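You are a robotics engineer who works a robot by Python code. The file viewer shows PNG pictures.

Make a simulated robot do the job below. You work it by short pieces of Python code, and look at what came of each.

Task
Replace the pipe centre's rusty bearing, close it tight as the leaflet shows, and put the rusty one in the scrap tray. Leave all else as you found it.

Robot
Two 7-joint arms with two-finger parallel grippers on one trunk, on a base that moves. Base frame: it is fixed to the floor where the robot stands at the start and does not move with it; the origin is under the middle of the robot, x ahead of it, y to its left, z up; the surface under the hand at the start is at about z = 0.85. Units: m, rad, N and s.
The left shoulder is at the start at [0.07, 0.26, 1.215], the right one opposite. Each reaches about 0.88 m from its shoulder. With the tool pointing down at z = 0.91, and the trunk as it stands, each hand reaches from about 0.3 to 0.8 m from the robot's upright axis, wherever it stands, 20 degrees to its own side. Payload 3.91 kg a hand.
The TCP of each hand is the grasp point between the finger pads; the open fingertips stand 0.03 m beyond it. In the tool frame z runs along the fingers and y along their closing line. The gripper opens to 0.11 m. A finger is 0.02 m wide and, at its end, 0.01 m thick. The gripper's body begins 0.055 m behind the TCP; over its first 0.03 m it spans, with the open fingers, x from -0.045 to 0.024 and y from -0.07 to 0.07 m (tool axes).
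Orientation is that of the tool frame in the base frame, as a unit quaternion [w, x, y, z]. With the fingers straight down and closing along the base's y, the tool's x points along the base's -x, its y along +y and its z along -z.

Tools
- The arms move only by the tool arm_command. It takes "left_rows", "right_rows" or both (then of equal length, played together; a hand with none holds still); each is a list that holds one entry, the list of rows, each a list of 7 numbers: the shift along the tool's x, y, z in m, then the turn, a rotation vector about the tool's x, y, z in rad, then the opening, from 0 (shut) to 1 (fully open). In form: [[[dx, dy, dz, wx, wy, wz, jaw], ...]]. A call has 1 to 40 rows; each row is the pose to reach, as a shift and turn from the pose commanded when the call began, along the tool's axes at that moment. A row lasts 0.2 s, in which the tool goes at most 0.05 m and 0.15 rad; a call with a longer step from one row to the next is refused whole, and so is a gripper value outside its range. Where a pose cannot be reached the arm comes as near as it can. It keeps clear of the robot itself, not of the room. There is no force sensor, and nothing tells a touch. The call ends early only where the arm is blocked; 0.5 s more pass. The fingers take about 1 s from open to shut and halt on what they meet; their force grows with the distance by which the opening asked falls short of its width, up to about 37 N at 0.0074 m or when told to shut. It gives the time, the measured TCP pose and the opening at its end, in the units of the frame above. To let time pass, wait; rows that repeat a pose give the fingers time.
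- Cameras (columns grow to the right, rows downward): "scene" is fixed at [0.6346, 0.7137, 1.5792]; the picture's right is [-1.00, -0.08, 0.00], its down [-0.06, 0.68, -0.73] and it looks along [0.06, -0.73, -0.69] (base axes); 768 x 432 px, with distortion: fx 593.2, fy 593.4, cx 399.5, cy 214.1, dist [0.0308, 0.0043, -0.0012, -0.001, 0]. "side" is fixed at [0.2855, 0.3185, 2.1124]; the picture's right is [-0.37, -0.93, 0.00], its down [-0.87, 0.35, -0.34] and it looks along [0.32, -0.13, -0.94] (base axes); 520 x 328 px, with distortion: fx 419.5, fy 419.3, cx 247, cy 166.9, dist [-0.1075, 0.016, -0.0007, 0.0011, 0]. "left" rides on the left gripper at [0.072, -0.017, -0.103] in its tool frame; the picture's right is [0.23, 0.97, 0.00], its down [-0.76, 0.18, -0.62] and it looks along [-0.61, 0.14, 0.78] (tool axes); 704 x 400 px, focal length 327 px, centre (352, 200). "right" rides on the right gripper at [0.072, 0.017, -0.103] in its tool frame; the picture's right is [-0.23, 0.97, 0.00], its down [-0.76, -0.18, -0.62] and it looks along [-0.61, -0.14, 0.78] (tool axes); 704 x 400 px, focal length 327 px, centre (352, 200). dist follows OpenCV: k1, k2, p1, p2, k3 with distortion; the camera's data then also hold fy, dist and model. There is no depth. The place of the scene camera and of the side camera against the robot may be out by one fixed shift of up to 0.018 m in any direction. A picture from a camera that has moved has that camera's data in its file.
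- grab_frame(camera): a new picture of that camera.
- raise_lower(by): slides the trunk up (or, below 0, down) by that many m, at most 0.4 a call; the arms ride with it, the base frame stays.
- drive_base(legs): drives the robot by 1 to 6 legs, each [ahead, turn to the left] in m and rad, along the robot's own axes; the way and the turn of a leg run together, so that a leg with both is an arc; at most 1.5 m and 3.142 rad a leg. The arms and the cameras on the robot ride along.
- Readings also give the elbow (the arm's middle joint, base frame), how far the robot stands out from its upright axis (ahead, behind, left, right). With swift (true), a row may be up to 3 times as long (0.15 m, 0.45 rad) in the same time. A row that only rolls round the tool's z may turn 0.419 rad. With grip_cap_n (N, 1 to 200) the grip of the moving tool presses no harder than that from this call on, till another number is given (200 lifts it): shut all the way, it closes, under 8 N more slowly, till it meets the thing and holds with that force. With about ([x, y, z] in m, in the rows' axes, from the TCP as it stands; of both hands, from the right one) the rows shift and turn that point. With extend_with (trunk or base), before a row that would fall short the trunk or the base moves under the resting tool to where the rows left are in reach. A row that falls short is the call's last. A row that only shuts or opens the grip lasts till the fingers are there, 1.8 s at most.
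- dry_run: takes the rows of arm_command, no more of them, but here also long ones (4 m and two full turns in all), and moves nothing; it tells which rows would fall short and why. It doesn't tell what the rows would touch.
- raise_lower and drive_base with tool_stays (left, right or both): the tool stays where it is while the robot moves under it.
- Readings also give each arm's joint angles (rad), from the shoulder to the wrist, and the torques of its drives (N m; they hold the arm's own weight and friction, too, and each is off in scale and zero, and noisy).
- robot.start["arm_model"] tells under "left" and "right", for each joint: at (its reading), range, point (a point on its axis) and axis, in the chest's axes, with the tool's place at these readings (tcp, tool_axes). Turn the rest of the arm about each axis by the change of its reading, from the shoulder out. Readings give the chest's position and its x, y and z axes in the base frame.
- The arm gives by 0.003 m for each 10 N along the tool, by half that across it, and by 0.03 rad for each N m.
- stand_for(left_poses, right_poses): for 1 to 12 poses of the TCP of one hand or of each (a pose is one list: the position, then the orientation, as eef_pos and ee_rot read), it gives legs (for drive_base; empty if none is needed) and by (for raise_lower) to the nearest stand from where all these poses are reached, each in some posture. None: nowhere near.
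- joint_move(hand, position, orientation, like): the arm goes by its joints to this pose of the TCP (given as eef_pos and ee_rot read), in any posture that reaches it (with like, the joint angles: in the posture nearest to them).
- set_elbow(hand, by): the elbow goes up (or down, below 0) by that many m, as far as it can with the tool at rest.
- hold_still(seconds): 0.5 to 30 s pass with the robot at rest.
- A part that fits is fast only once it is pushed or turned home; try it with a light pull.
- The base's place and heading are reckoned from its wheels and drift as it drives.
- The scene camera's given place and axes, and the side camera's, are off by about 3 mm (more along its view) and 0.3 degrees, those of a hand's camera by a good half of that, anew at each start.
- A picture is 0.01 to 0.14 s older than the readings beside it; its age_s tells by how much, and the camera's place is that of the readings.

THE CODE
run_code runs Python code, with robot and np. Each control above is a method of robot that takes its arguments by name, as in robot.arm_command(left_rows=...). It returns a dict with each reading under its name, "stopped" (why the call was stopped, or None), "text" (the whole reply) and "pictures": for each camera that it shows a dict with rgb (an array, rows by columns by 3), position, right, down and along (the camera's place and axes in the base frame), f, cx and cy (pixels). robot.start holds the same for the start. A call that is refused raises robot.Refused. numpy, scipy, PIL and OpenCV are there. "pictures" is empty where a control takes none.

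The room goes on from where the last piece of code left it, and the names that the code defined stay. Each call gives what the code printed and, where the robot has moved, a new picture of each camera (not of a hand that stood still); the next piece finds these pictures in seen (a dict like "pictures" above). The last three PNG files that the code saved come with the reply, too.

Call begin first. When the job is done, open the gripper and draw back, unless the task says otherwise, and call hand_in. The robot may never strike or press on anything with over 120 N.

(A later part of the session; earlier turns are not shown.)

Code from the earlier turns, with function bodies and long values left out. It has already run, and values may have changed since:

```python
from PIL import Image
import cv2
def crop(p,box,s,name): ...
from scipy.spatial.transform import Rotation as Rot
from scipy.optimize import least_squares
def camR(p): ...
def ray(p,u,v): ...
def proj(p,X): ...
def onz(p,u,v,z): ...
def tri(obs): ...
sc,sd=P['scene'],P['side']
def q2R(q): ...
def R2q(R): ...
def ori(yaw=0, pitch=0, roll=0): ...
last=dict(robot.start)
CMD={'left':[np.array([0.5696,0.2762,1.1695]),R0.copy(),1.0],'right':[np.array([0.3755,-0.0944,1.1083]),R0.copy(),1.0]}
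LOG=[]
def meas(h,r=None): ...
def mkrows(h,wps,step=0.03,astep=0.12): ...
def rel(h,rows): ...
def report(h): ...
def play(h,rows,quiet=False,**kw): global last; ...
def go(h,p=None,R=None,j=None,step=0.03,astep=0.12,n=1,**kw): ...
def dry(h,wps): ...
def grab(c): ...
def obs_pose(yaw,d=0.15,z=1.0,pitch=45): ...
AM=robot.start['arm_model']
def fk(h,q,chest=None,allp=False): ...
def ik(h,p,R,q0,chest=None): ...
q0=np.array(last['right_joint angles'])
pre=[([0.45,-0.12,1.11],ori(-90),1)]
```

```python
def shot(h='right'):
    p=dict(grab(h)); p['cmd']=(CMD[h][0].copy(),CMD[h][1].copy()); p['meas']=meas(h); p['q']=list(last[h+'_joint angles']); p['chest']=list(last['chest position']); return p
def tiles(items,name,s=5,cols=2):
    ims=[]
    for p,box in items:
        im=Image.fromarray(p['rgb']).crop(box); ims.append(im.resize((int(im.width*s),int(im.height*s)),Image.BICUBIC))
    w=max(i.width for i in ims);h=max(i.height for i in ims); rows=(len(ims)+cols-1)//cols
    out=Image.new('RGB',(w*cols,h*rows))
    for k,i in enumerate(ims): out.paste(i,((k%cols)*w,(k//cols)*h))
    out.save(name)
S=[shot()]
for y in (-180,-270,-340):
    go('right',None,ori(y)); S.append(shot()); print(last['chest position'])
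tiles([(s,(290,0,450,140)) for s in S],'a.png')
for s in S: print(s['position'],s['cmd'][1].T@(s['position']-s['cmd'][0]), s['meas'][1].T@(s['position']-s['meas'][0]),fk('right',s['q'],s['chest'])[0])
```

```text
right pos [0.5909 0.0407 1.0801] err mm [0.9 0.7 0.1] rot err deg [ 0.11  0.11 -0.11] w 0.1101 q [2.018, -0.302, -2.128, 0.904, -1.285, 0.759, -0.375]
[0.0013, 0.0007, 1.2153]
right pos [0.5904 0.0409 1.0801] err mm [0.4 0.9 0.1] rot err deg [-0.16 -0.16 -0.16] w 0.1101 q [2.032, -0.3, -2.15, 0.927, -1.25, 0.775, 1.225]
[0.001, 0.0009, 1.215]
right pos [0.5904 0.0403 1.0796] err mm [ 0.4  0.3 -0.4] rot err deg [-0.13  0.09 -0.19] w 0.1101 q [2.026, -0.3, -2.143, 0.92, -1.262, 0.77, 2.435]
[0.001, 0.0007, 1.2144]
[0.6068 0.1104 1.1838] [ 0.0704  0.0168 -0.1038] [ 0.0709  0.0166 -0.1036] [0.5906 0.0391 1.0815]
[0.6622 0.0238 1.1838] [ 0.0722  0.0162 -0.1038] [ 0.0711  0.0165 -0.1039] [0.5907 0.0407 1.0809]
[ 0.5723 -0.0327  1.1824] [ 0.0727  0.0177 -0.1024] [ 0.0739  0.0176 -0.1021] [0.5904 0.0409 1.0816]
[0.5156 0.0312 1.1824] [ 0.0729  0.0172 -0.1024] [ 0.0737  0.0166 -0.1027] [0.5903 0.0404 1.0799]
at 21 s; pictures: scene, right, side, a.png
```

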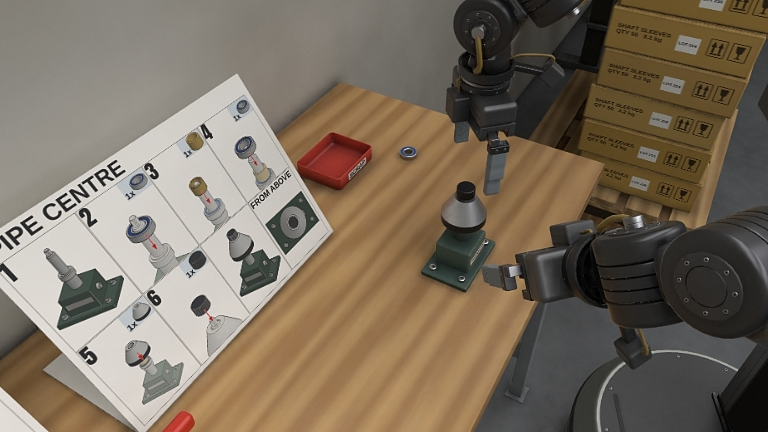

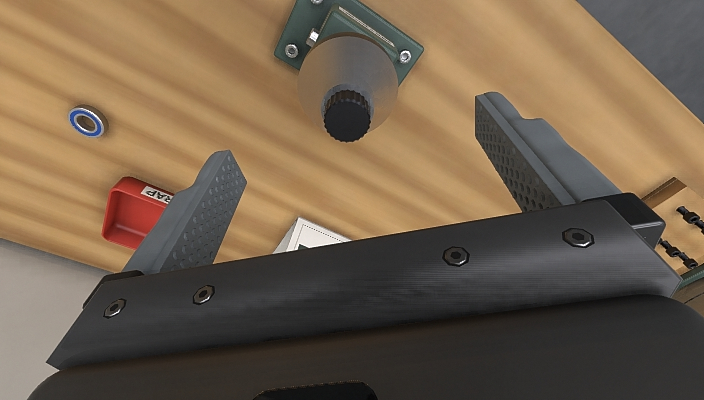

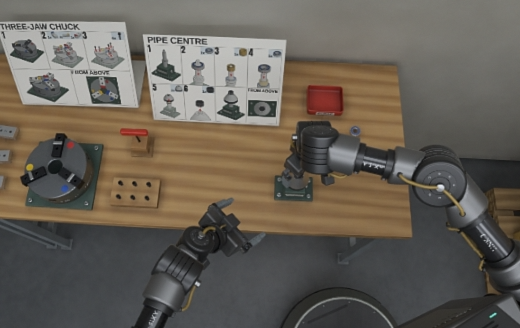

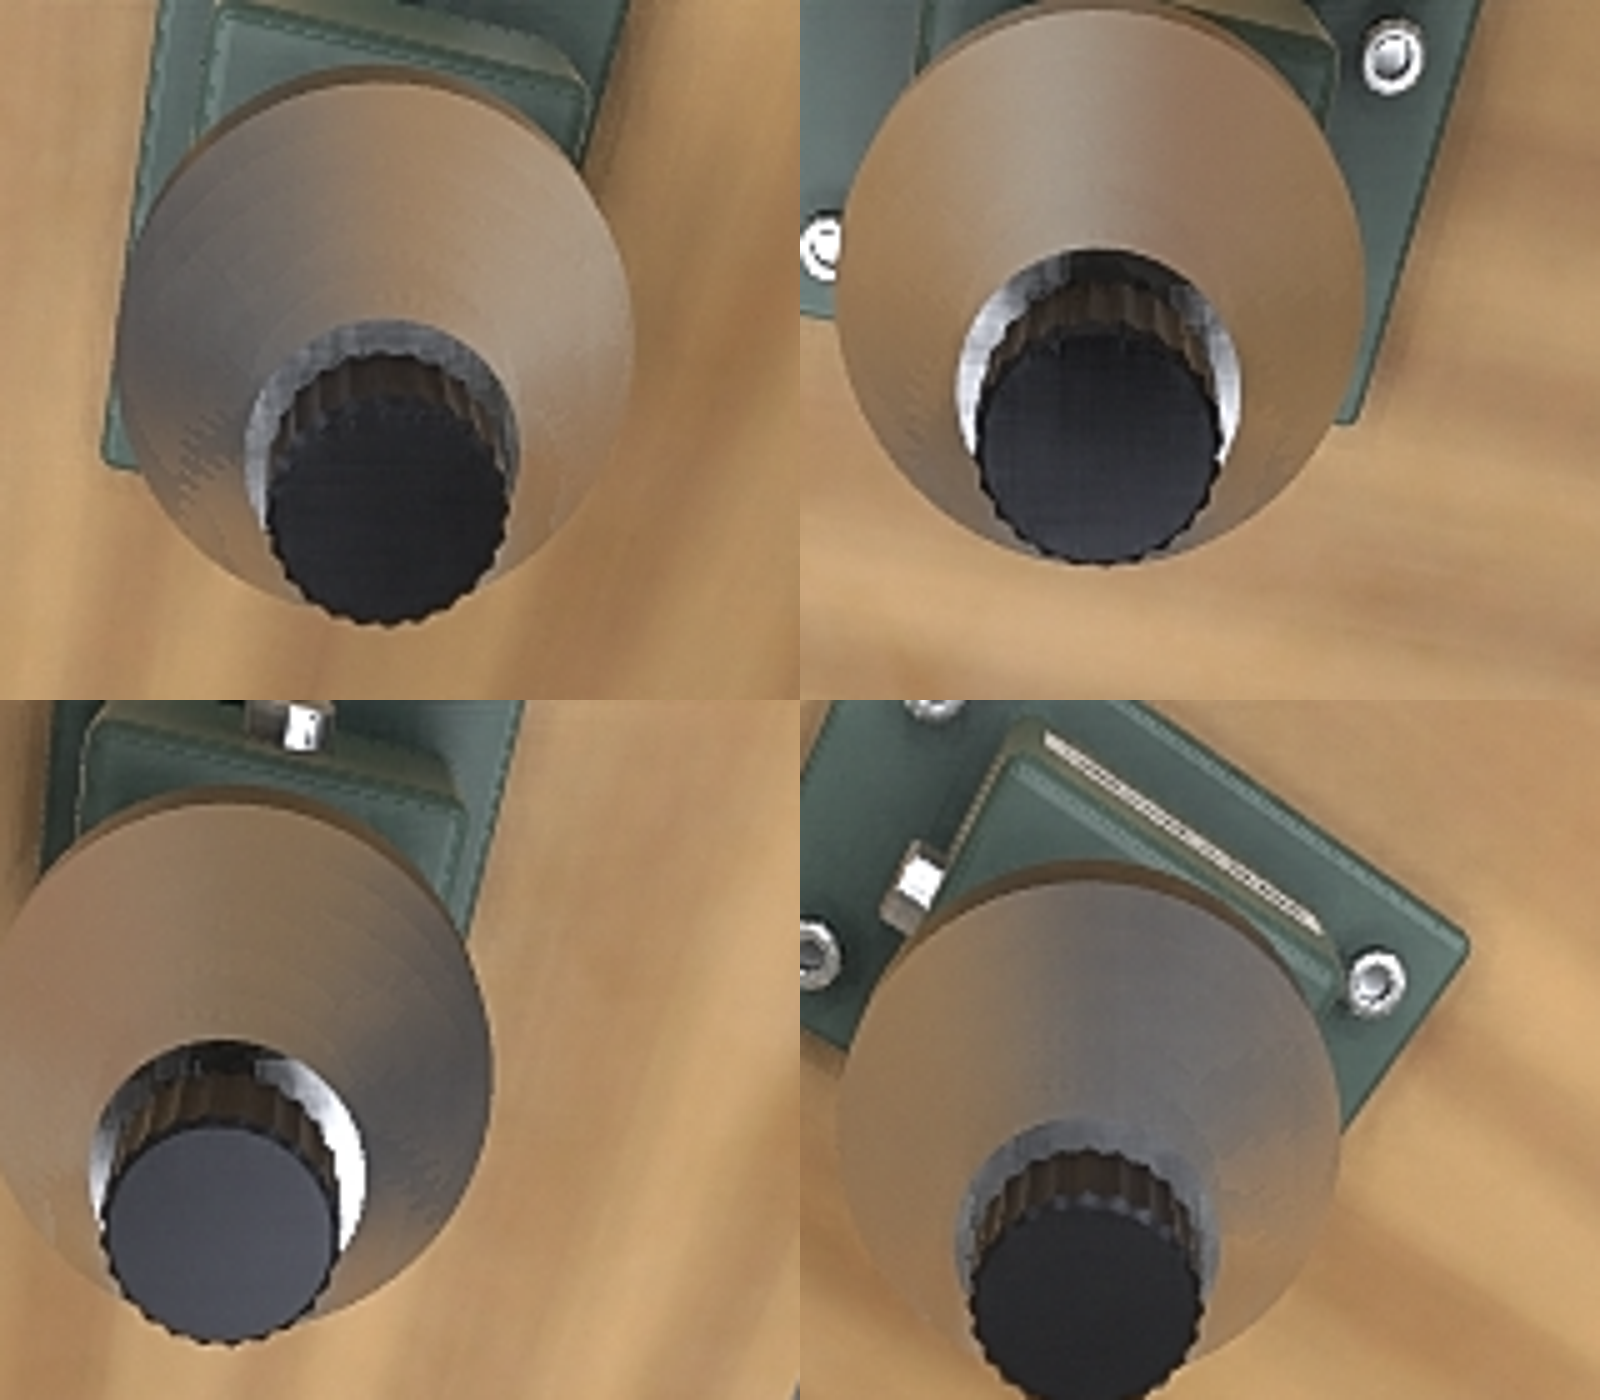

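```python
def mount(h,p,R): # from a picture dict
    return None
Rm={}
for h in ('right','left'):
    s=1 if h=='right' else -1
    al=np.array([-0.607,-0.142*s,0.782]); al/=np.linalg.norm(al)
    rt=np.array([-0.2283*s,0.9736,0.]); rt-=al*(al@rt); rt/=np.linalg.norm(rt)
    Rm[h]=np.array([rt,np.cross(al,rt),al])
for s in S: print((camR(s)@s['cmd'][1]).ravel(), '|',Rot.from_matrix((camR(s)@s['meas'][1])@Rm['right'].T).as_rotvec(degrees=True))
Tm={'right':np.array([0.072,0.017,-0.103]),'left':np.array([0.072,-0.017,-0.103])}
def cam(s,h='right',key='cmd'):
    p,R=s[key]; Rc=Rm[h]@R.T
    d=dict(s); d.update(position=p+R@Tm[h],right=Rc[0],down=Rc[1],along=Rc[2]); return d
top=[(387,510),(299,449),(222,535),(287,605)]
ring=[(383,452),(299,390),(227,475),(287,550)]
for nm,L in (('top',top),('ring',ring)):
    for key in ('cmd','meas',None):
        print(nm,key,tri([((cam(s,key=key) if key else s),290+u/5,v/5) for s,(u,v) in zip(S,L)]))
```

```text
[-0.2242  0.9746 -0.0014 -0.7623 -0.1763 -0.6228 -0.607  -0.1386  0.7825] | [-0.047  -0.1922  0.1379]
[-0.2283  0.9736  0.0003 -0.7604 -0.1781 -0.6246 -0.6081 -0.1429  0.7809] | [-0.0441 -0.1043  0.0474]
[-0.2297  0.9733  0.002  -0.7617 -0.1785 -0.6229 -0.6058 -0.1447  0.7823] | [ 0.0862 -0.0905  0.012 ]
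[-0.2269  0.9738  0.0005 -0.7632 -0.1774 -0.6213 -0.6049 -0.1413  0.7836] | [-0.0439 -0.2235  0.1578]
top cmd (array([0.5994, 0.039 , 1.0034]), [0.0008, 0.0005, 0.0005, 0.0006])
top meas (array([0.5998, 0.0393, 1.004 ]), [0.0005, 0.0005, 0.0006, 0.0006])
top None (array([0.599 , 0.0385, 1.0031]), [0.0007, 0.0016, 0.0011, 0.0007])
ring cmd (array([0.5999, 0.039 , 0.9855]), [0.0011, 0.0003, 0.0004, 0.0009])
ring meas (array([0.6002, 0.0392, 0.986 ]), [0.0008, 0.0006, 0.0004, 0.0007])
ring None (array([0.5994, 0.0385, 0.9851]), [0.0005, 0.0016, 0.001, 0.0003])
at 21 s; pictures: none, as the robot has not moved
```

```python
AX=np.array([0.5995,0.039])
go('right',[*AX,1.05],ori(-250),0.4)
go('left',*obs_pose(-70,0.16,1.02))
def overlay(p,circles=(),pts=(),box=None,s=5,name=None,rot=False):
    box=box or (0,0,p['rgb'].shape[1],p['rgb'].shape[0])
    im=np.array(Image.fromarray(p['rgb']).crop(box).resize((int((box[2]-box[0])*s),int((box[3]-box[1])*s)),Image.BICUBIC))
    t=np.linspace(0,2*np.pi,60,endpoint=False)
    for c in circles:
        x,y,z,r=c[:4]; col=c[4] if len(c)>4 else (0,255,0)
        uv=(proj(p,np.c_[x+r*np.cos(t),y+r*np.sin(t),z+0*t])-box[:2])*s
        for u,v in uv: cv2.circle(im,(int(u),int(v)),1,col,-1)
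    for X in pts:
        u,v=((proj(p,X)-box[:2])*s)[0]; cv2.drawMarker(im,(int(u),int(v)),(255,0,255),cv2.MARKER_CROSS,10,1)
    im=Image.fromarray(im)
    if rot: im=im.rotate(180)
    if name: im.save(name)
    return im
def tips(h='right',w=None):
    p,R,_=CMD[h]; w=last[h+'_gripper_width'] if w is None else w
    return [p+R@np.array([x,y*w/2,0.03]) for x in (-0.01,0.01) for y in (-1,1)]
sr=shot('right'); sl=shot('left')
C=[(*AX,1.0035,0.0135),(*AX,0.9855,0.0165)]
overlay(cam(sr),C,tips(),(230,30,470,230),5,'a.png')
overlay(cam(sl,'left'),C,tips(),(220,0,480,250),5,'b.png',True)
```

```text
right pos [0.5997 0.0385 1.0508] err mm [ 0.2 -0.5  0.8] rot err deg [0.07 0.09 0.04] w 0.0441 q [2.046, -0.314, -2.337, 1.007, -0.965, 0.852, 1.063]
left pos [0.5437 0.188  1.0193] err mm [-1.1 -1.4 -0.7] rot err deg [-0.01  0.08 -0.03] w 0.1101 q [1.885, 0.873, -2.086, 1.963, -0.461, 0.18, 1.511]
at 25 s; pictures: scene, right, left, side, a.png, b.png
```

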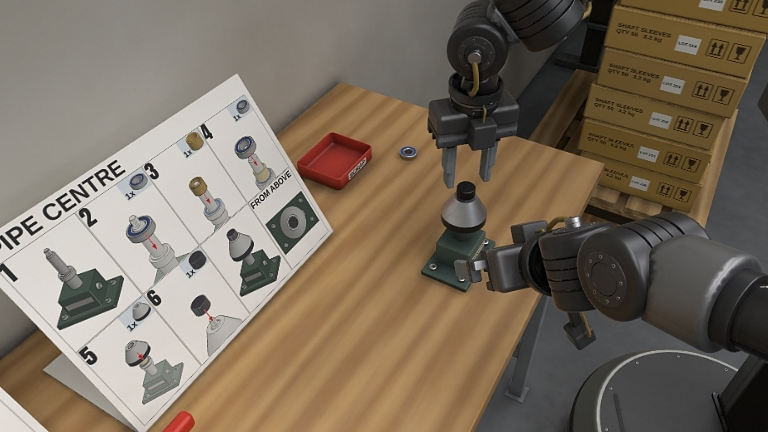

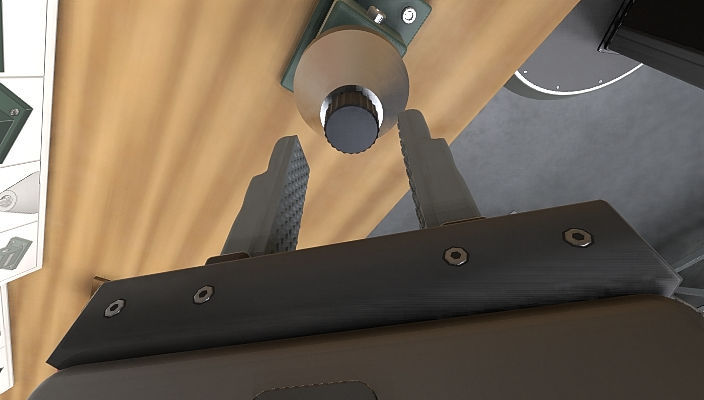

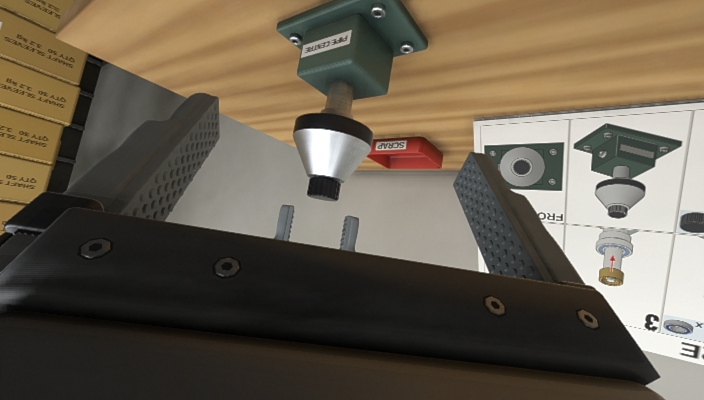

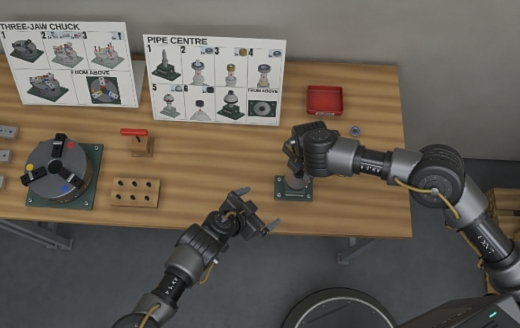

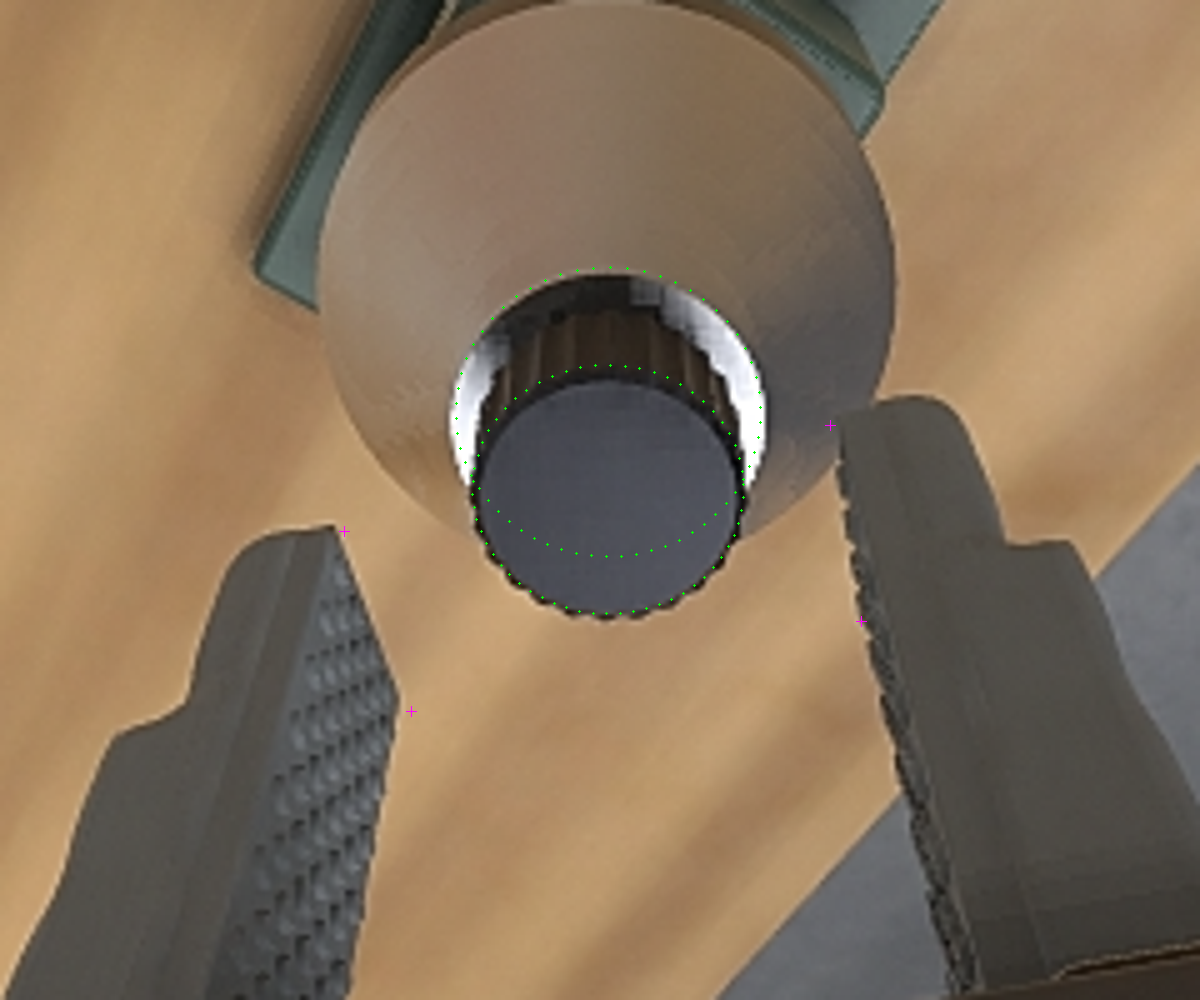

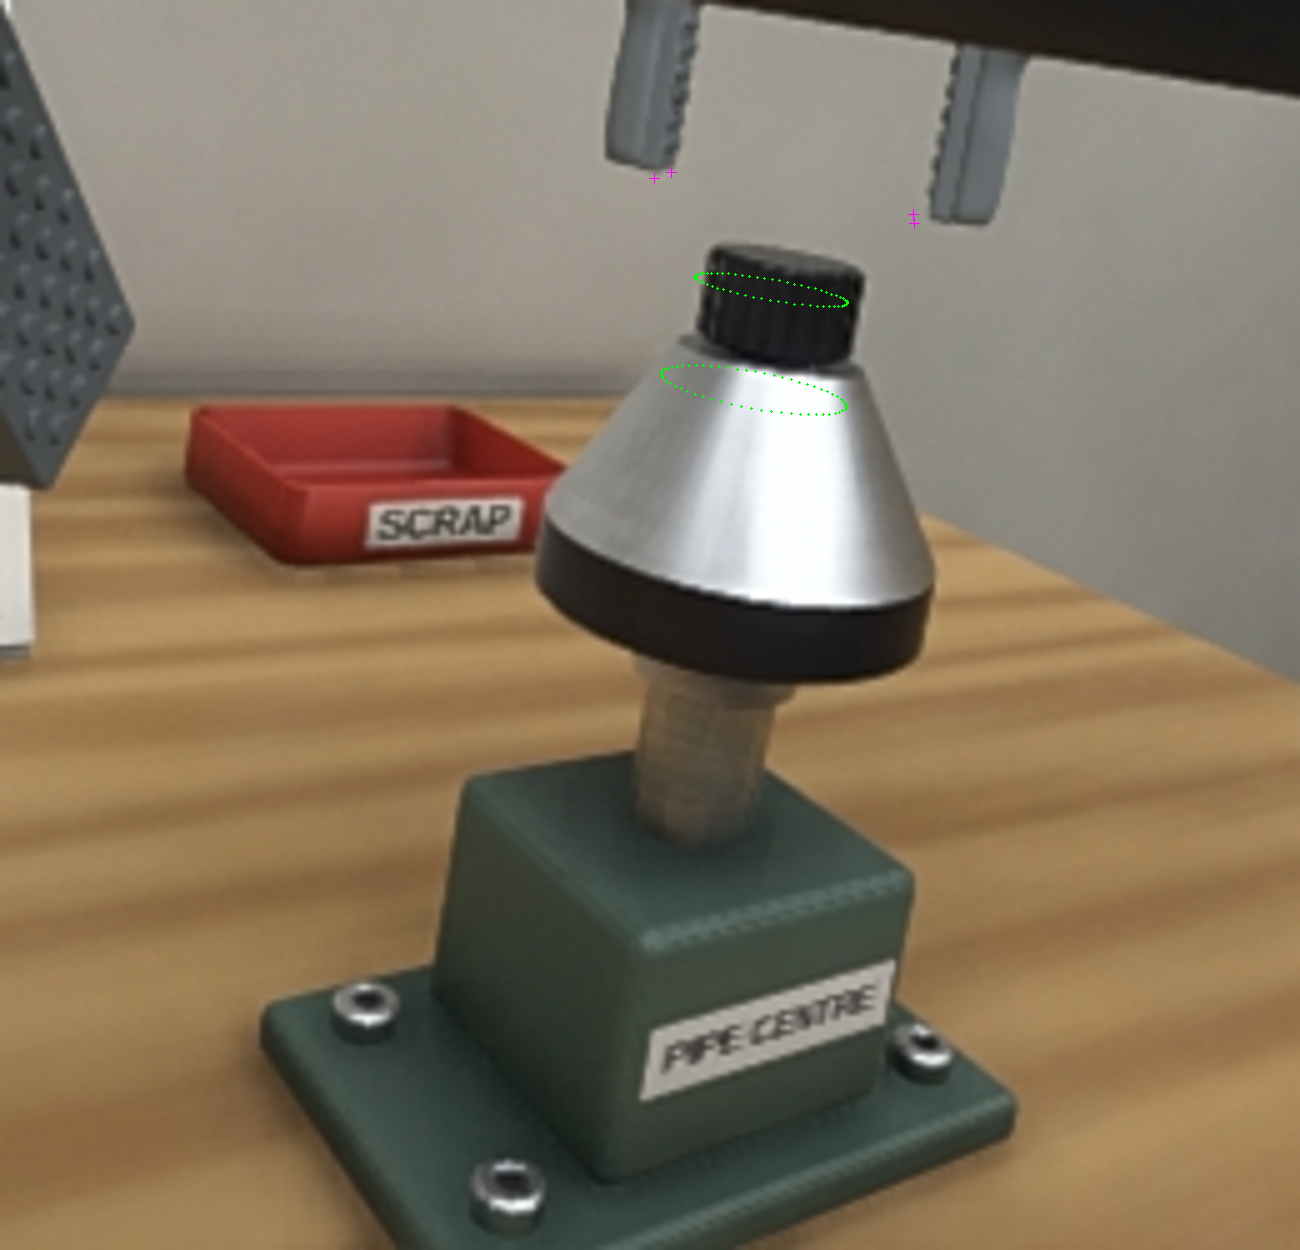

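```python
S2=[]
for y in (-70,-160,-250,-340):
    go('right',[*AX,1.045],ori(y),0.4,astep=0.14); S2.append(shot())
tiles([(s,(300,80,400,180)) for s in S2],'a.png',8)
```

```text
right pos [0.6003 0.0396 1.0462] err mm [0.8 0.6 1.2] rot err deg [-0.03  0.16 44.59] w 0.0441 q [1.878, -0.332, -2.016, 0.714, -1.44, 0.6, 3.033]
right pos [0.6014 0.0404 1.0463] err mm [1.9 1.4 1.3] rot err deg [  0.09   0.31 133.87] w 0.0441 q [1.874, -0.34, -2.018, 0.691, -1.449, 0.604, 3.03]
right pos [0.6034 0.0404 1.0466] err mm [3.9 1.4 1.6] rot err deg [  -0.53    0.01 -137.07] w 0.0441 q [1.871, -0.365, -2.059, 0.639, -1.452, 0.649, 3.014]
right pos [0.6039 0.0407 1.0465] err mm [4.4 1.7 1.5] rot err deg [ -0.29   0.31 -47.88] w 0.0441 q [1.869, -0.368, -2.061, 0.63, -1.456, 0.651, 3.021]
at 31 s; pictures: scene, right, side, a.png
```

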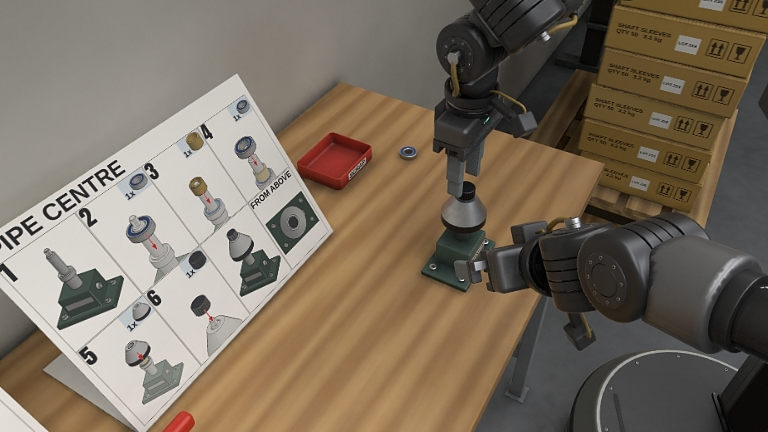

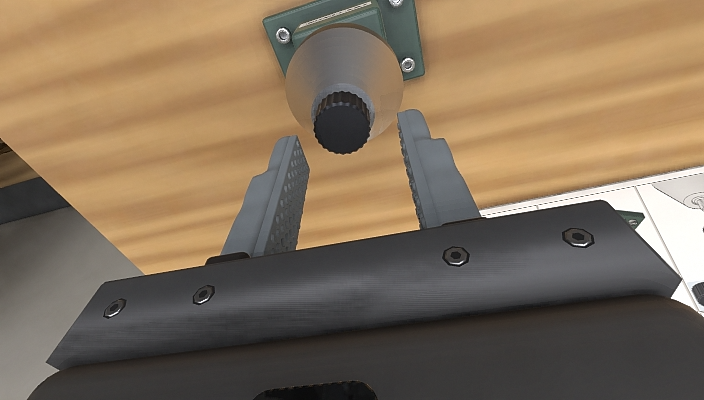

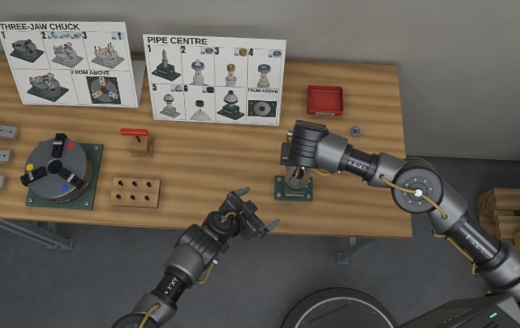

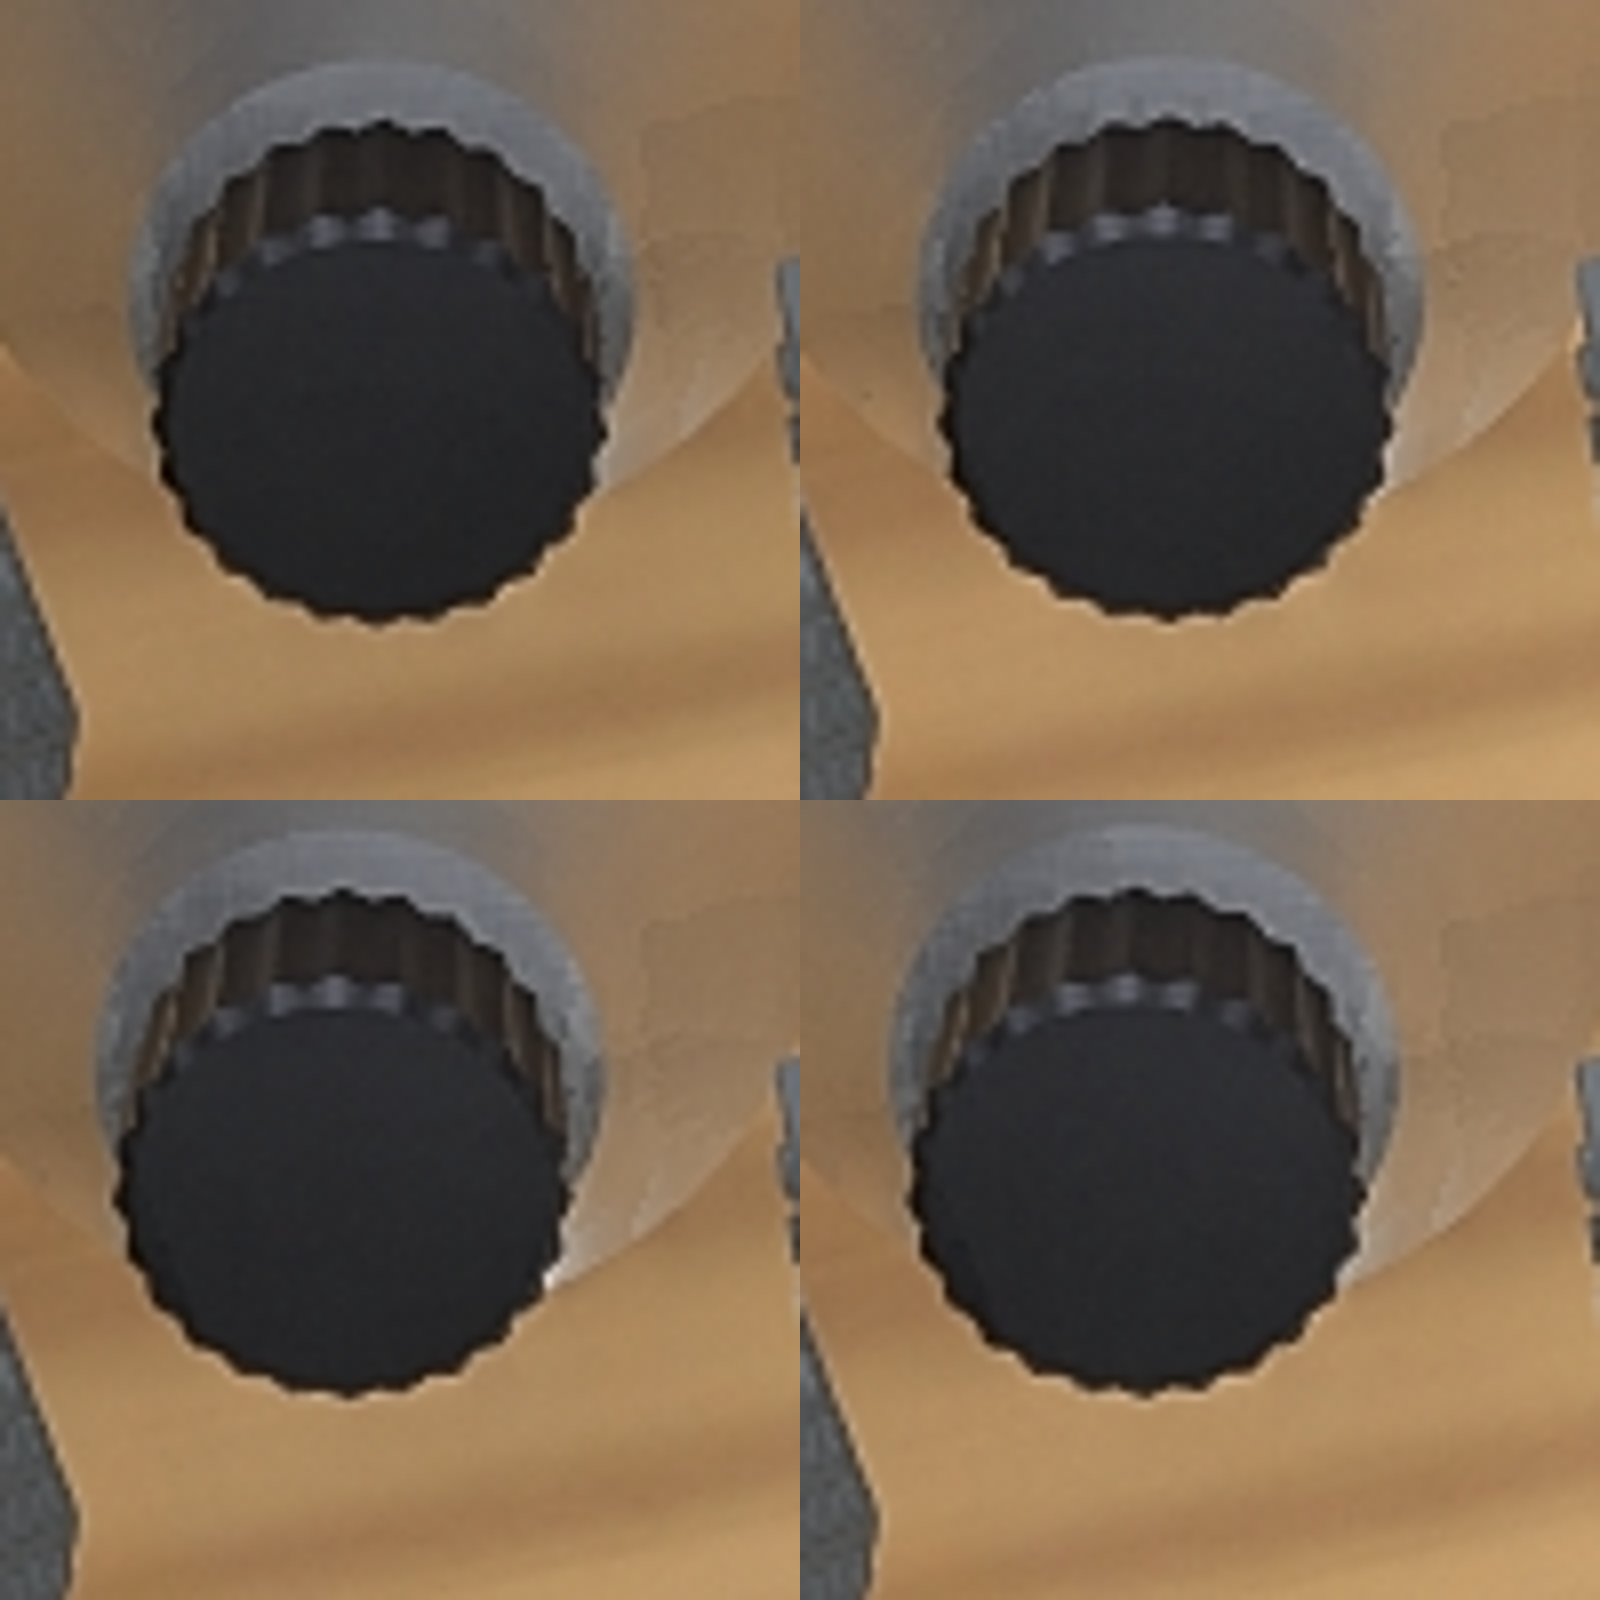

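```python
print(last['text'])
p,R=meas('right'); CMD['right'][0]=p; CMD['right'][1]=R
YAW=[-387.9]
def play(h,rows,quiet=False,**kw):
    global last
    i=0
    while i<len(rows):
        n=0
        while i+n<len(rows) and n<40 and Rot.from_matrix(CMD[h][1].T@rows[i+n][1]).magnitude()<2.75: n+=1
        ch=rows[i:i+n]; i+=n
        r=robot.arm_command(**{h+'_rows':[rel(h,ch)]},**kw); last=r
        CMD[h]=[ch[-1][0].copy(),ch[-1][1].copy(),ch[-1][2]]
        first=r['text'].split('\n')[0]
        if r['stopped'] or 'short' in r['text']:
            print('STOPPED/SHORT',r['stopped'],'\n',r['text']); report(h)
            raise RuntimeError('stopped')
        LOG.append((h,CMD[h][0].copy(),CMD[h][1].copy(),*meas(h)))
    if not quiet: report(h)
    return True
def rgo(p=None,yaw=None,j=None,step=0.03,astep=0.14,n=1,**kw):
    p0,_,j0=CMD['right']; p=p0 if p is None else np.array(p,float); y0=YAW[0]; yaw=y0 if yaw is None else yaw
    k=max(1,int(np.ceil(abs(yaw-y0)/60))); j=j0 if j is None else j
    wps=[(p0+(p-p0)*i/k,ori(y0+(yaw-y0)*i/k),j0+(j-j0)*i/k,int(np.ceil(n/k))) for i in range(1,k+1)]
    YAW[0]=yaw
    return play('right',mkrows('right',wps,step,astep),**kw)
LOG.clear()
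S2=[]
for y in (-340,-250,-160,-70):
    rgo([*AX,1.045],y,0.4); S2.append(shot())
tiles([(s,(300,80,400,180)) for s in S2],'a.png',8)
```

```text
t: 30.8
left_eef_pos: [0.544, 0.1883, 1.0191]
left_ee_rot: [0.313, 0.53, 0.757, -0.22]
left_gripper_width: 0.1101
left_joint angles: [1.881, 0.873, -2.086, 1.962, -0.457, 0.178, 1.506]
left_joint torques: [17.27, -2.79, 11.92, -0.24, 2.27, -0.3, 0.07]
left_elbow: [0.3275, 0.5329, 1.2836]
right_eef_pos: [0.6039, 0.0407, 1.0465]
right_ee_rot: [-0.003, 0.241, 0.971, -0.002]
right_gripper_width: 0.0441
right_joint angles: [1.869, -0.368, -2.061, 0.63, -1.456, 0.651, 3.021]
right_joint torques: [28.07, 2.13, 3.06, -5.21, -0.19, -0.1, -0.37]
right_elbow: [0.4016, -0.0991, 1.3037]
right hand out of reach, approached as far as the arm can: row 1 (row 1: joint 2, 5, 7 at its end (1 is at the shoulder); short by 0.001 m and 0.122 rad)
right joints allow a turn about the tool's z of: [0.0, -6.283]
trunk travel left (down, up): [-0.725, 0.215]
robot x, y, heading: [-0.0004, 0.0006, -0.009]
stands out: [0.659, 0.284, 0.612, 0.333]
chest position: [0.0013, 0.001, 1.2157]
chest axes: [[1.0, 0.0, -0.0003], [0.0, 1.0, -0.0002], [0.0003, 0.0002, 1.0]]
right pos [0.6    0.0375 1.0458] err mm [ 0.5 -1.5  0.8] rot err deg [-0.44  0.5  -0.3 ] w 0.0441 q [1.96, -0.318, -2.21, 0.89, -1.192, 0.763, 2.457]
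right pos [0.6008 0.0385 1.0463] err mm [ 1.3 -0.5  1.3] rot err deg [-0.38  0.26 -0.05] w 0.0441 q [2.016, -0.319, -2.314, 0.977, -1.016, 0.829, 1.023]
right pos [0.5996 0.038  1.0459] err mm [ 0.1 -1.   0.9] rot err deg [-0.11 -0.02 -0.19] w 0.0441 q [2.023, -0.314, -2.313, 0.99, -1.009, 0.827, -0.536]
right pos [0.5995 0.0382 1.046 ] err mm [ 0.  -0.8  1. ] rot err deg [-0.06  0.32 -0.05] w 0.0441 q [2.025, -0.314, -2.327, 0.995, -0.986, 0.838, -2.096]
at 41 s; pictures: scene, right, side, a.png
```

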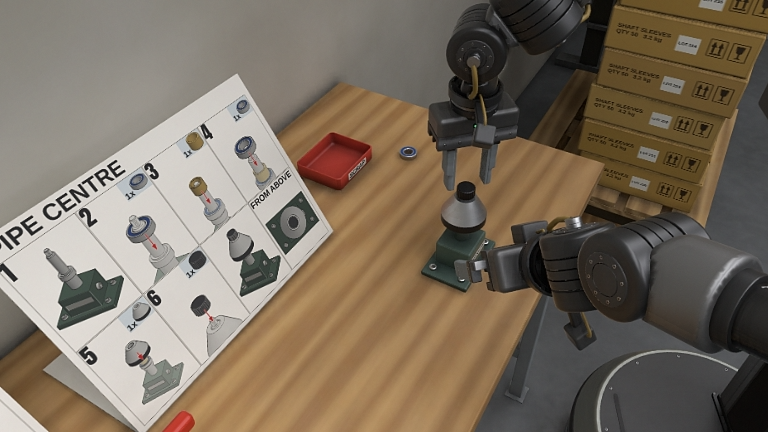

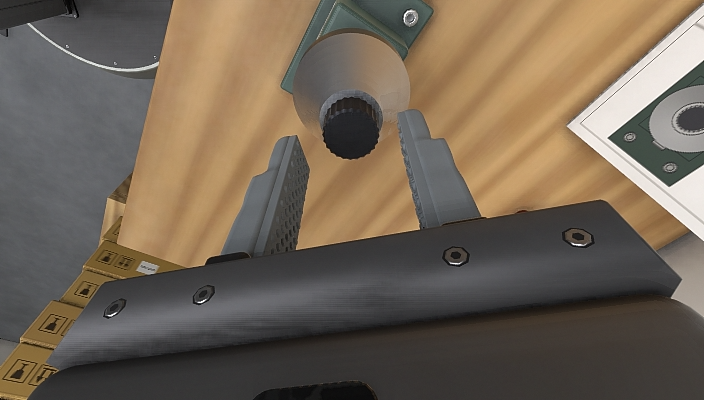

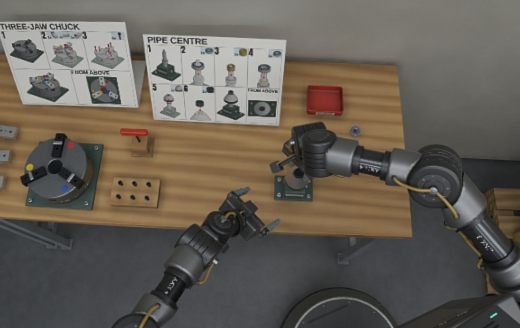

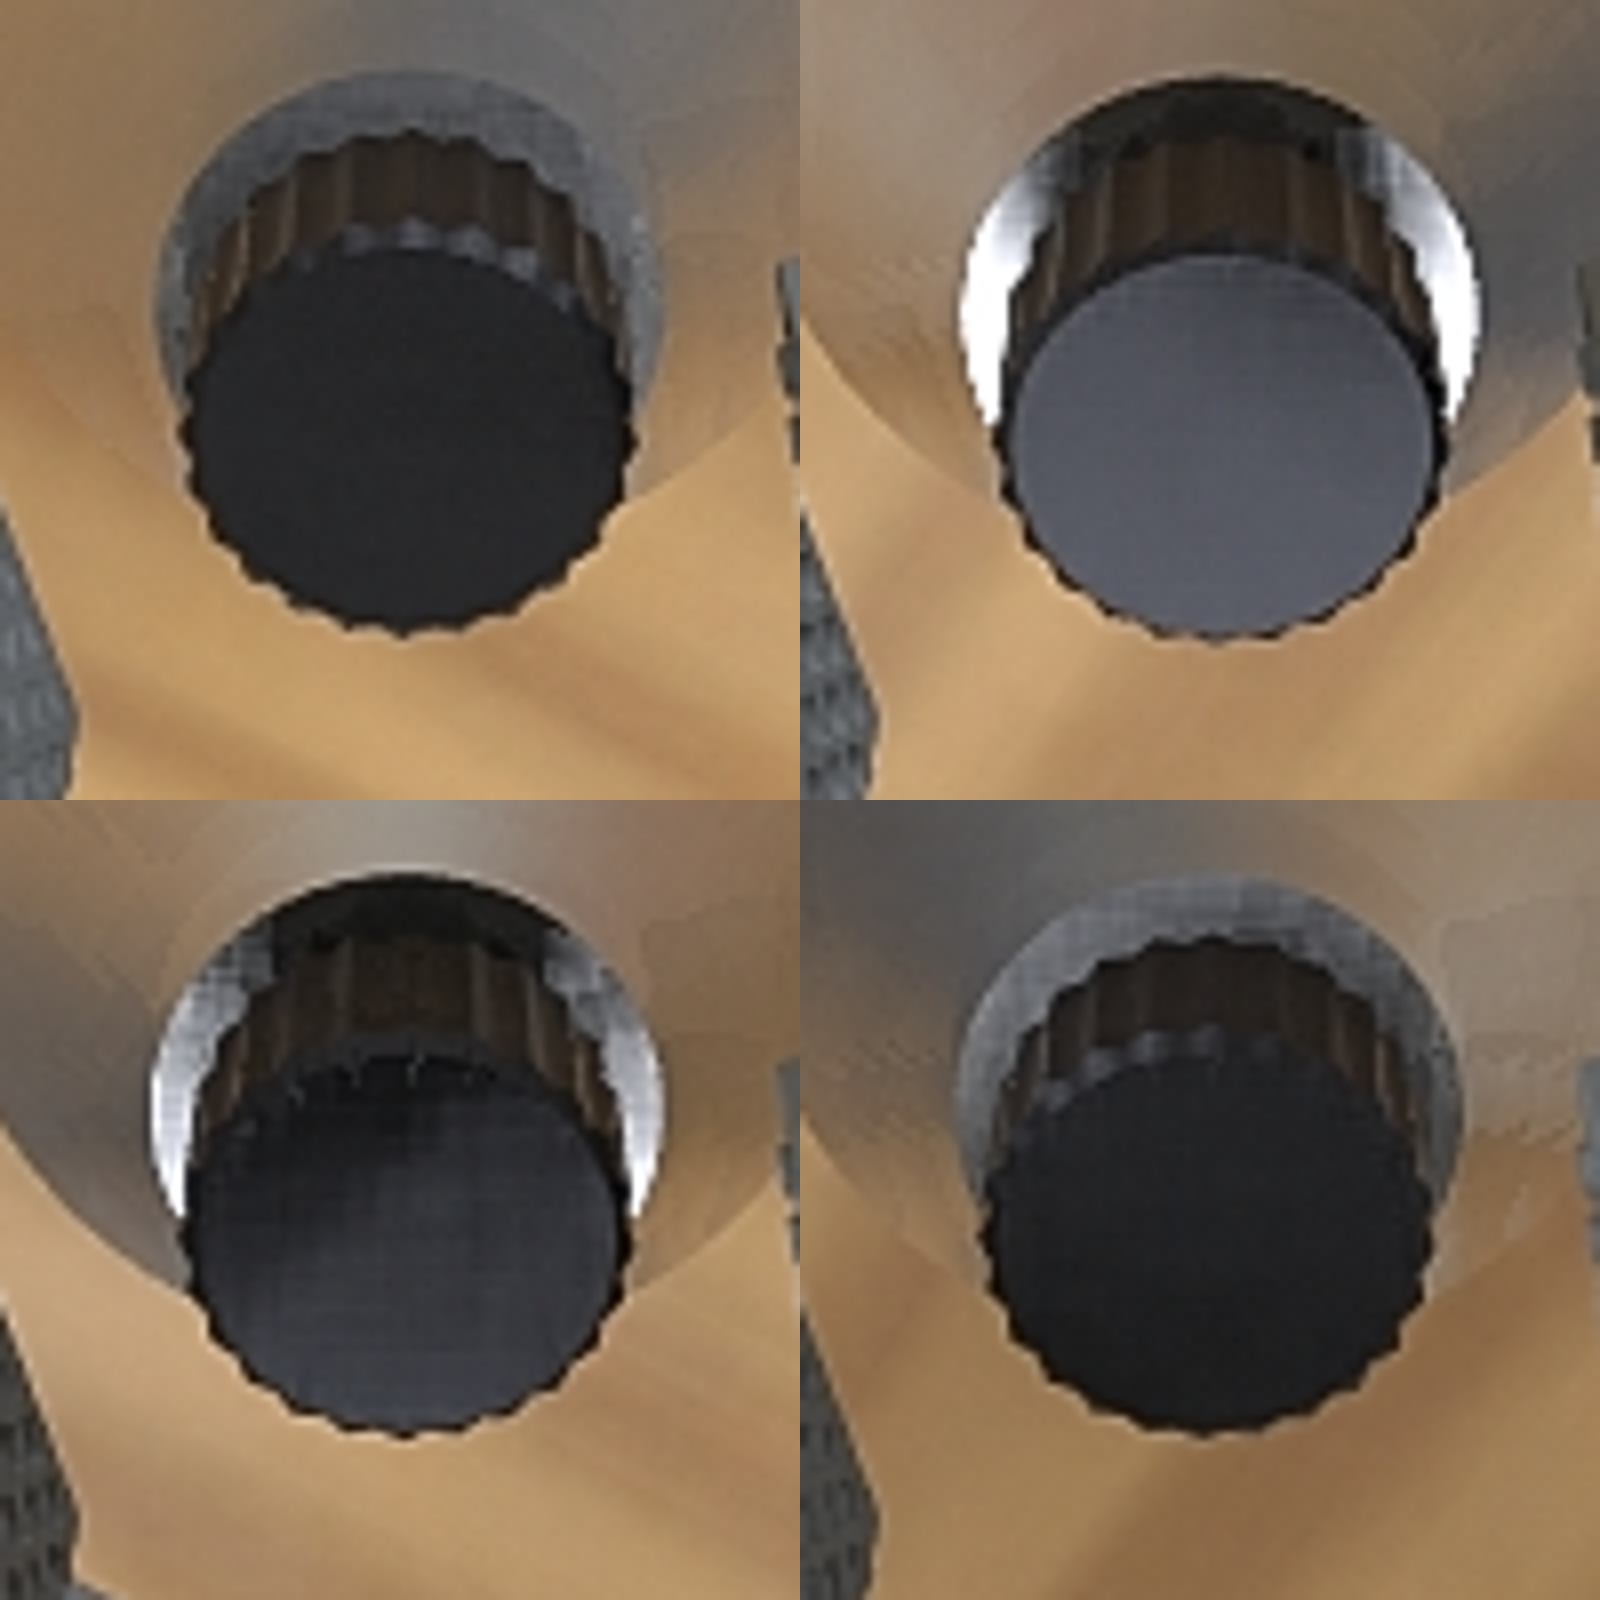

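```python
def resync(h,n=4,gain=1.0):
    L=[l for l in LOG if l[0]==h][-n:]
    dp=np.mean([l[3]-l[1] for l in L],0); dr=np.mean([Rot.from_matrix(l[4]@l[2].T).as_rotvec() for l in L],0)
    print('resync',len(L),dp*1000,np.degrees(dr))
    CMD[h][0]=CMD[h][0]+dp*gain; CMD[h][1]=Rot.from_rotvec(dr*gain).as_matrix()@CMD[h][1]; LOG.clear()
resync('right',4,0.85)
AX=np.array([0.5997,0.0382])
rgo([*AX,1.045],-340,0.4)
rgo([*AX,1.0255],step=0.01)
sr=shot('right'); sl=shot('left')
C=[(*AX,1.008,0.013),(*AX,0.992,0.0165)]
overlay(cam(sr),C,tips(),(230,30,470,230),4,'a.png')
overlay(cam(sl,'left'),C,tips(),(250,90,400,250),6,'b.png',True)
```

```text
resync 4 [ 0.475 -0.95   1.   ] [-0.2457  0.2667 -0.148 ]
right pos [0.5995 0.0384 1.0446] err mm [-0.2  0.2 -0.4] rot err deg [-0.09 -0.13  0.04] w 0.0441 q [1.932, -0.305, -2.126, 0.864, -1.278, 0.684, 2.396]
right pos [0.5995 0.0401 1.0237] err mm [-0.2  1.9 -1.8] rot err deg [-0.02  0.11  0.15] w 0.0441 q [1.894, -0.3, -2.117, 0.869, -1.262, 0.644, 2.405]
at 50 s; pictures: scene, right, side, a.png, b.png
```

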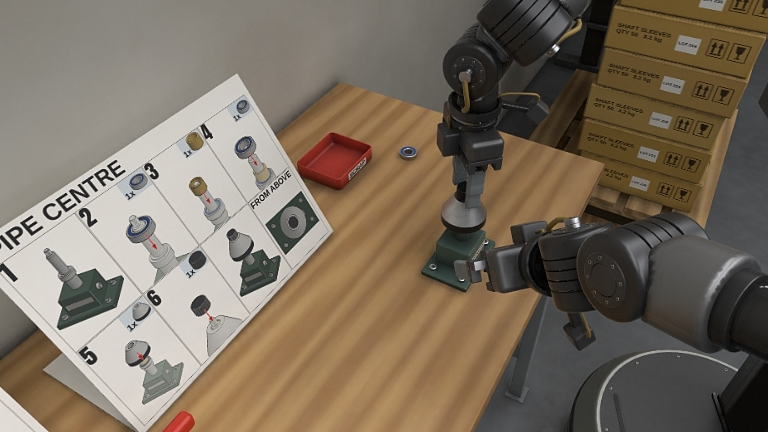

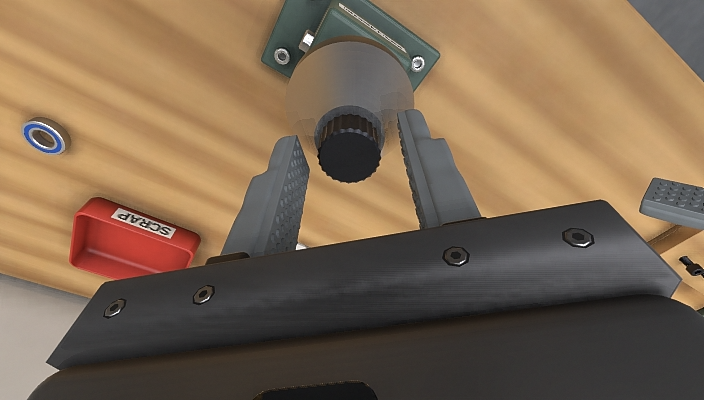

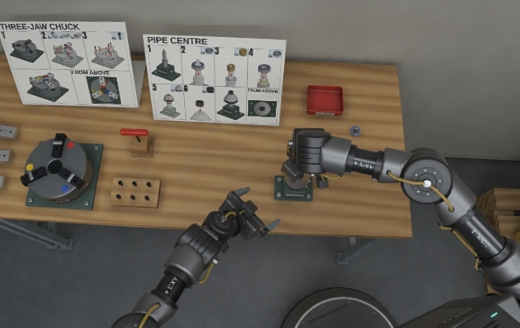

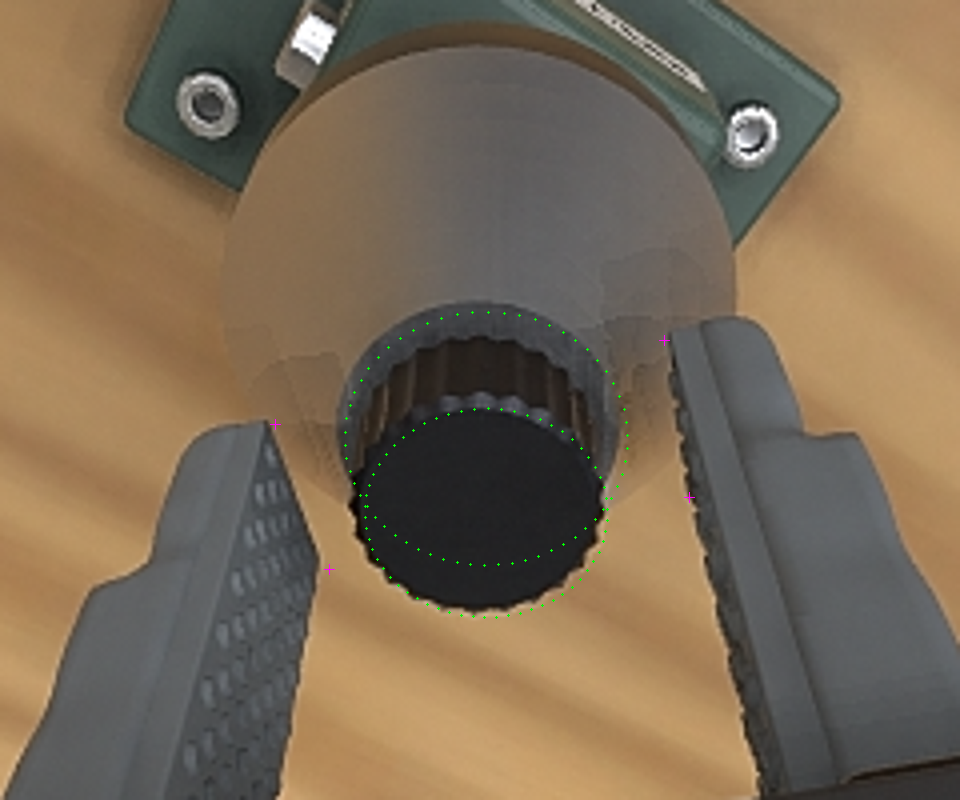

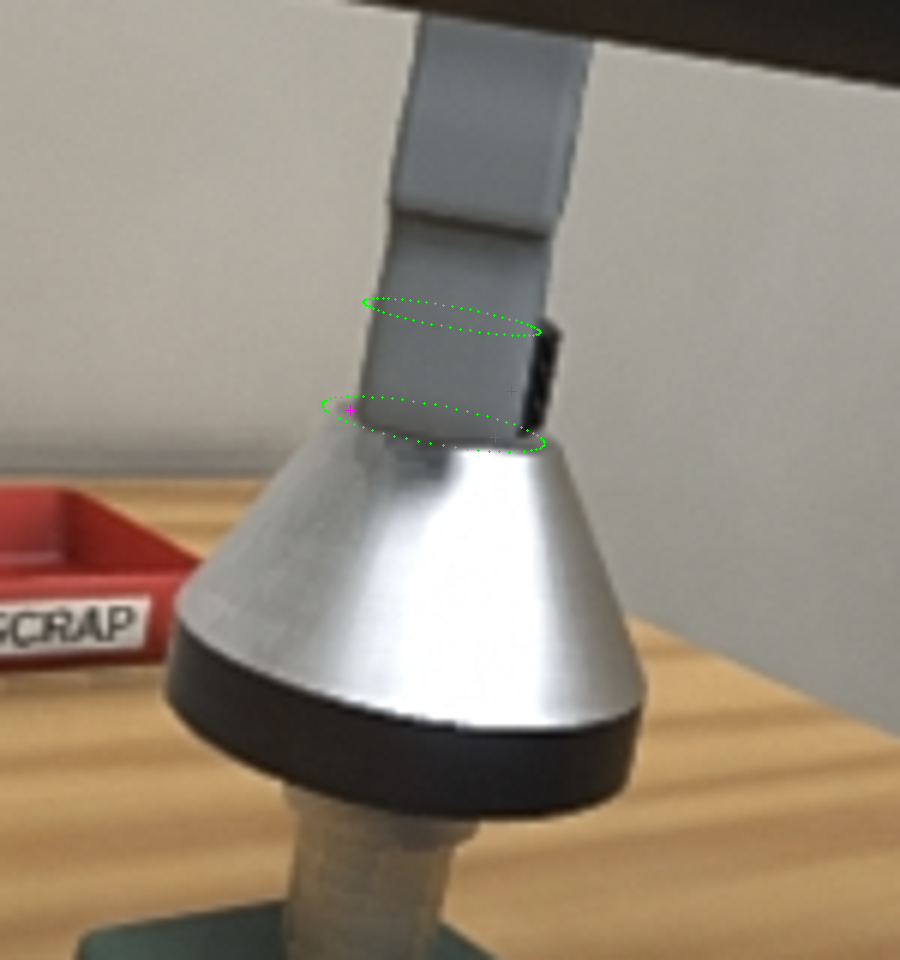

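```python
ref_open=(sr,sl)
def jaw(j,h='right',n=1,**kw):
    return play(h,[(CMD[h][0].copy(),CMD[h][1].copy(),j)]*n,**kw)
def tq(h='right'): print('   tq',last[h+'_joint torques'])
tq(); jaw(0,n=2); tq()
T=[shot()]
for y in (-335,-328,-320):
    rgo(yaw=y,astep=0.05); tq(); T.append(shot())
tiles([(s,(300,90,400,190)) for s in T],'a.png',7)
```

```text
tq [28.26, 2.66, 3.9, -5.86, 0.0, -0.25, -0.38]
right pos [0.5996 0.0396 1.024 ] err mm [-0.1  1.4 -1.5] rot err deg [-0.02  0.11  0.15] w 0.0255 q [1.894, -0.3, -2.119, 0.867, -1.264, 0.646, 2.402]
   tq [28.99, 2.8, 3.91, -5.95, -0.03, -0.39, -0.4]
right pos [0.5996 0.0396 1.024 ] err mm [-0.1  1.4 -1.5] rot err deg [-0.09 -0.14 -0.63] w 0.0255 q [1.899, -0.302, -2.133, 0.876, -1.248, 0.656, 2.342]
   tq [29.22, 1.95, 3.87, -5.3, 0.4, -0.32, -0.77]
right pos [0.5995 0.0396 1.024 ] err mm [-0.2  1.4 -1.5] rot err deg [-0.14  0.08 -0.57] w 0.0255 q [1.909, -0.3, -2.154, 0.894, -1.22, 0.672, 2.243]
   tq [28.85, 2.33, 3.85, -5.27, 0.4, -0.16, -0.71]
right pos [0.5995 0.0397 1.0241] err mm [-0.2  1.5 -1.4] rot err deg [-0.07 -0.15 -0.38] w 0.0255 q [1.922, -0.3, -2.178, 0.913, -1.185, 0.691, 2.124]
   tq [30.4, 3.06, 4.63, -6.46, 0.37, -0.5, -0.54]
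at 53 s; pictures: scene, right, side, a.png
```

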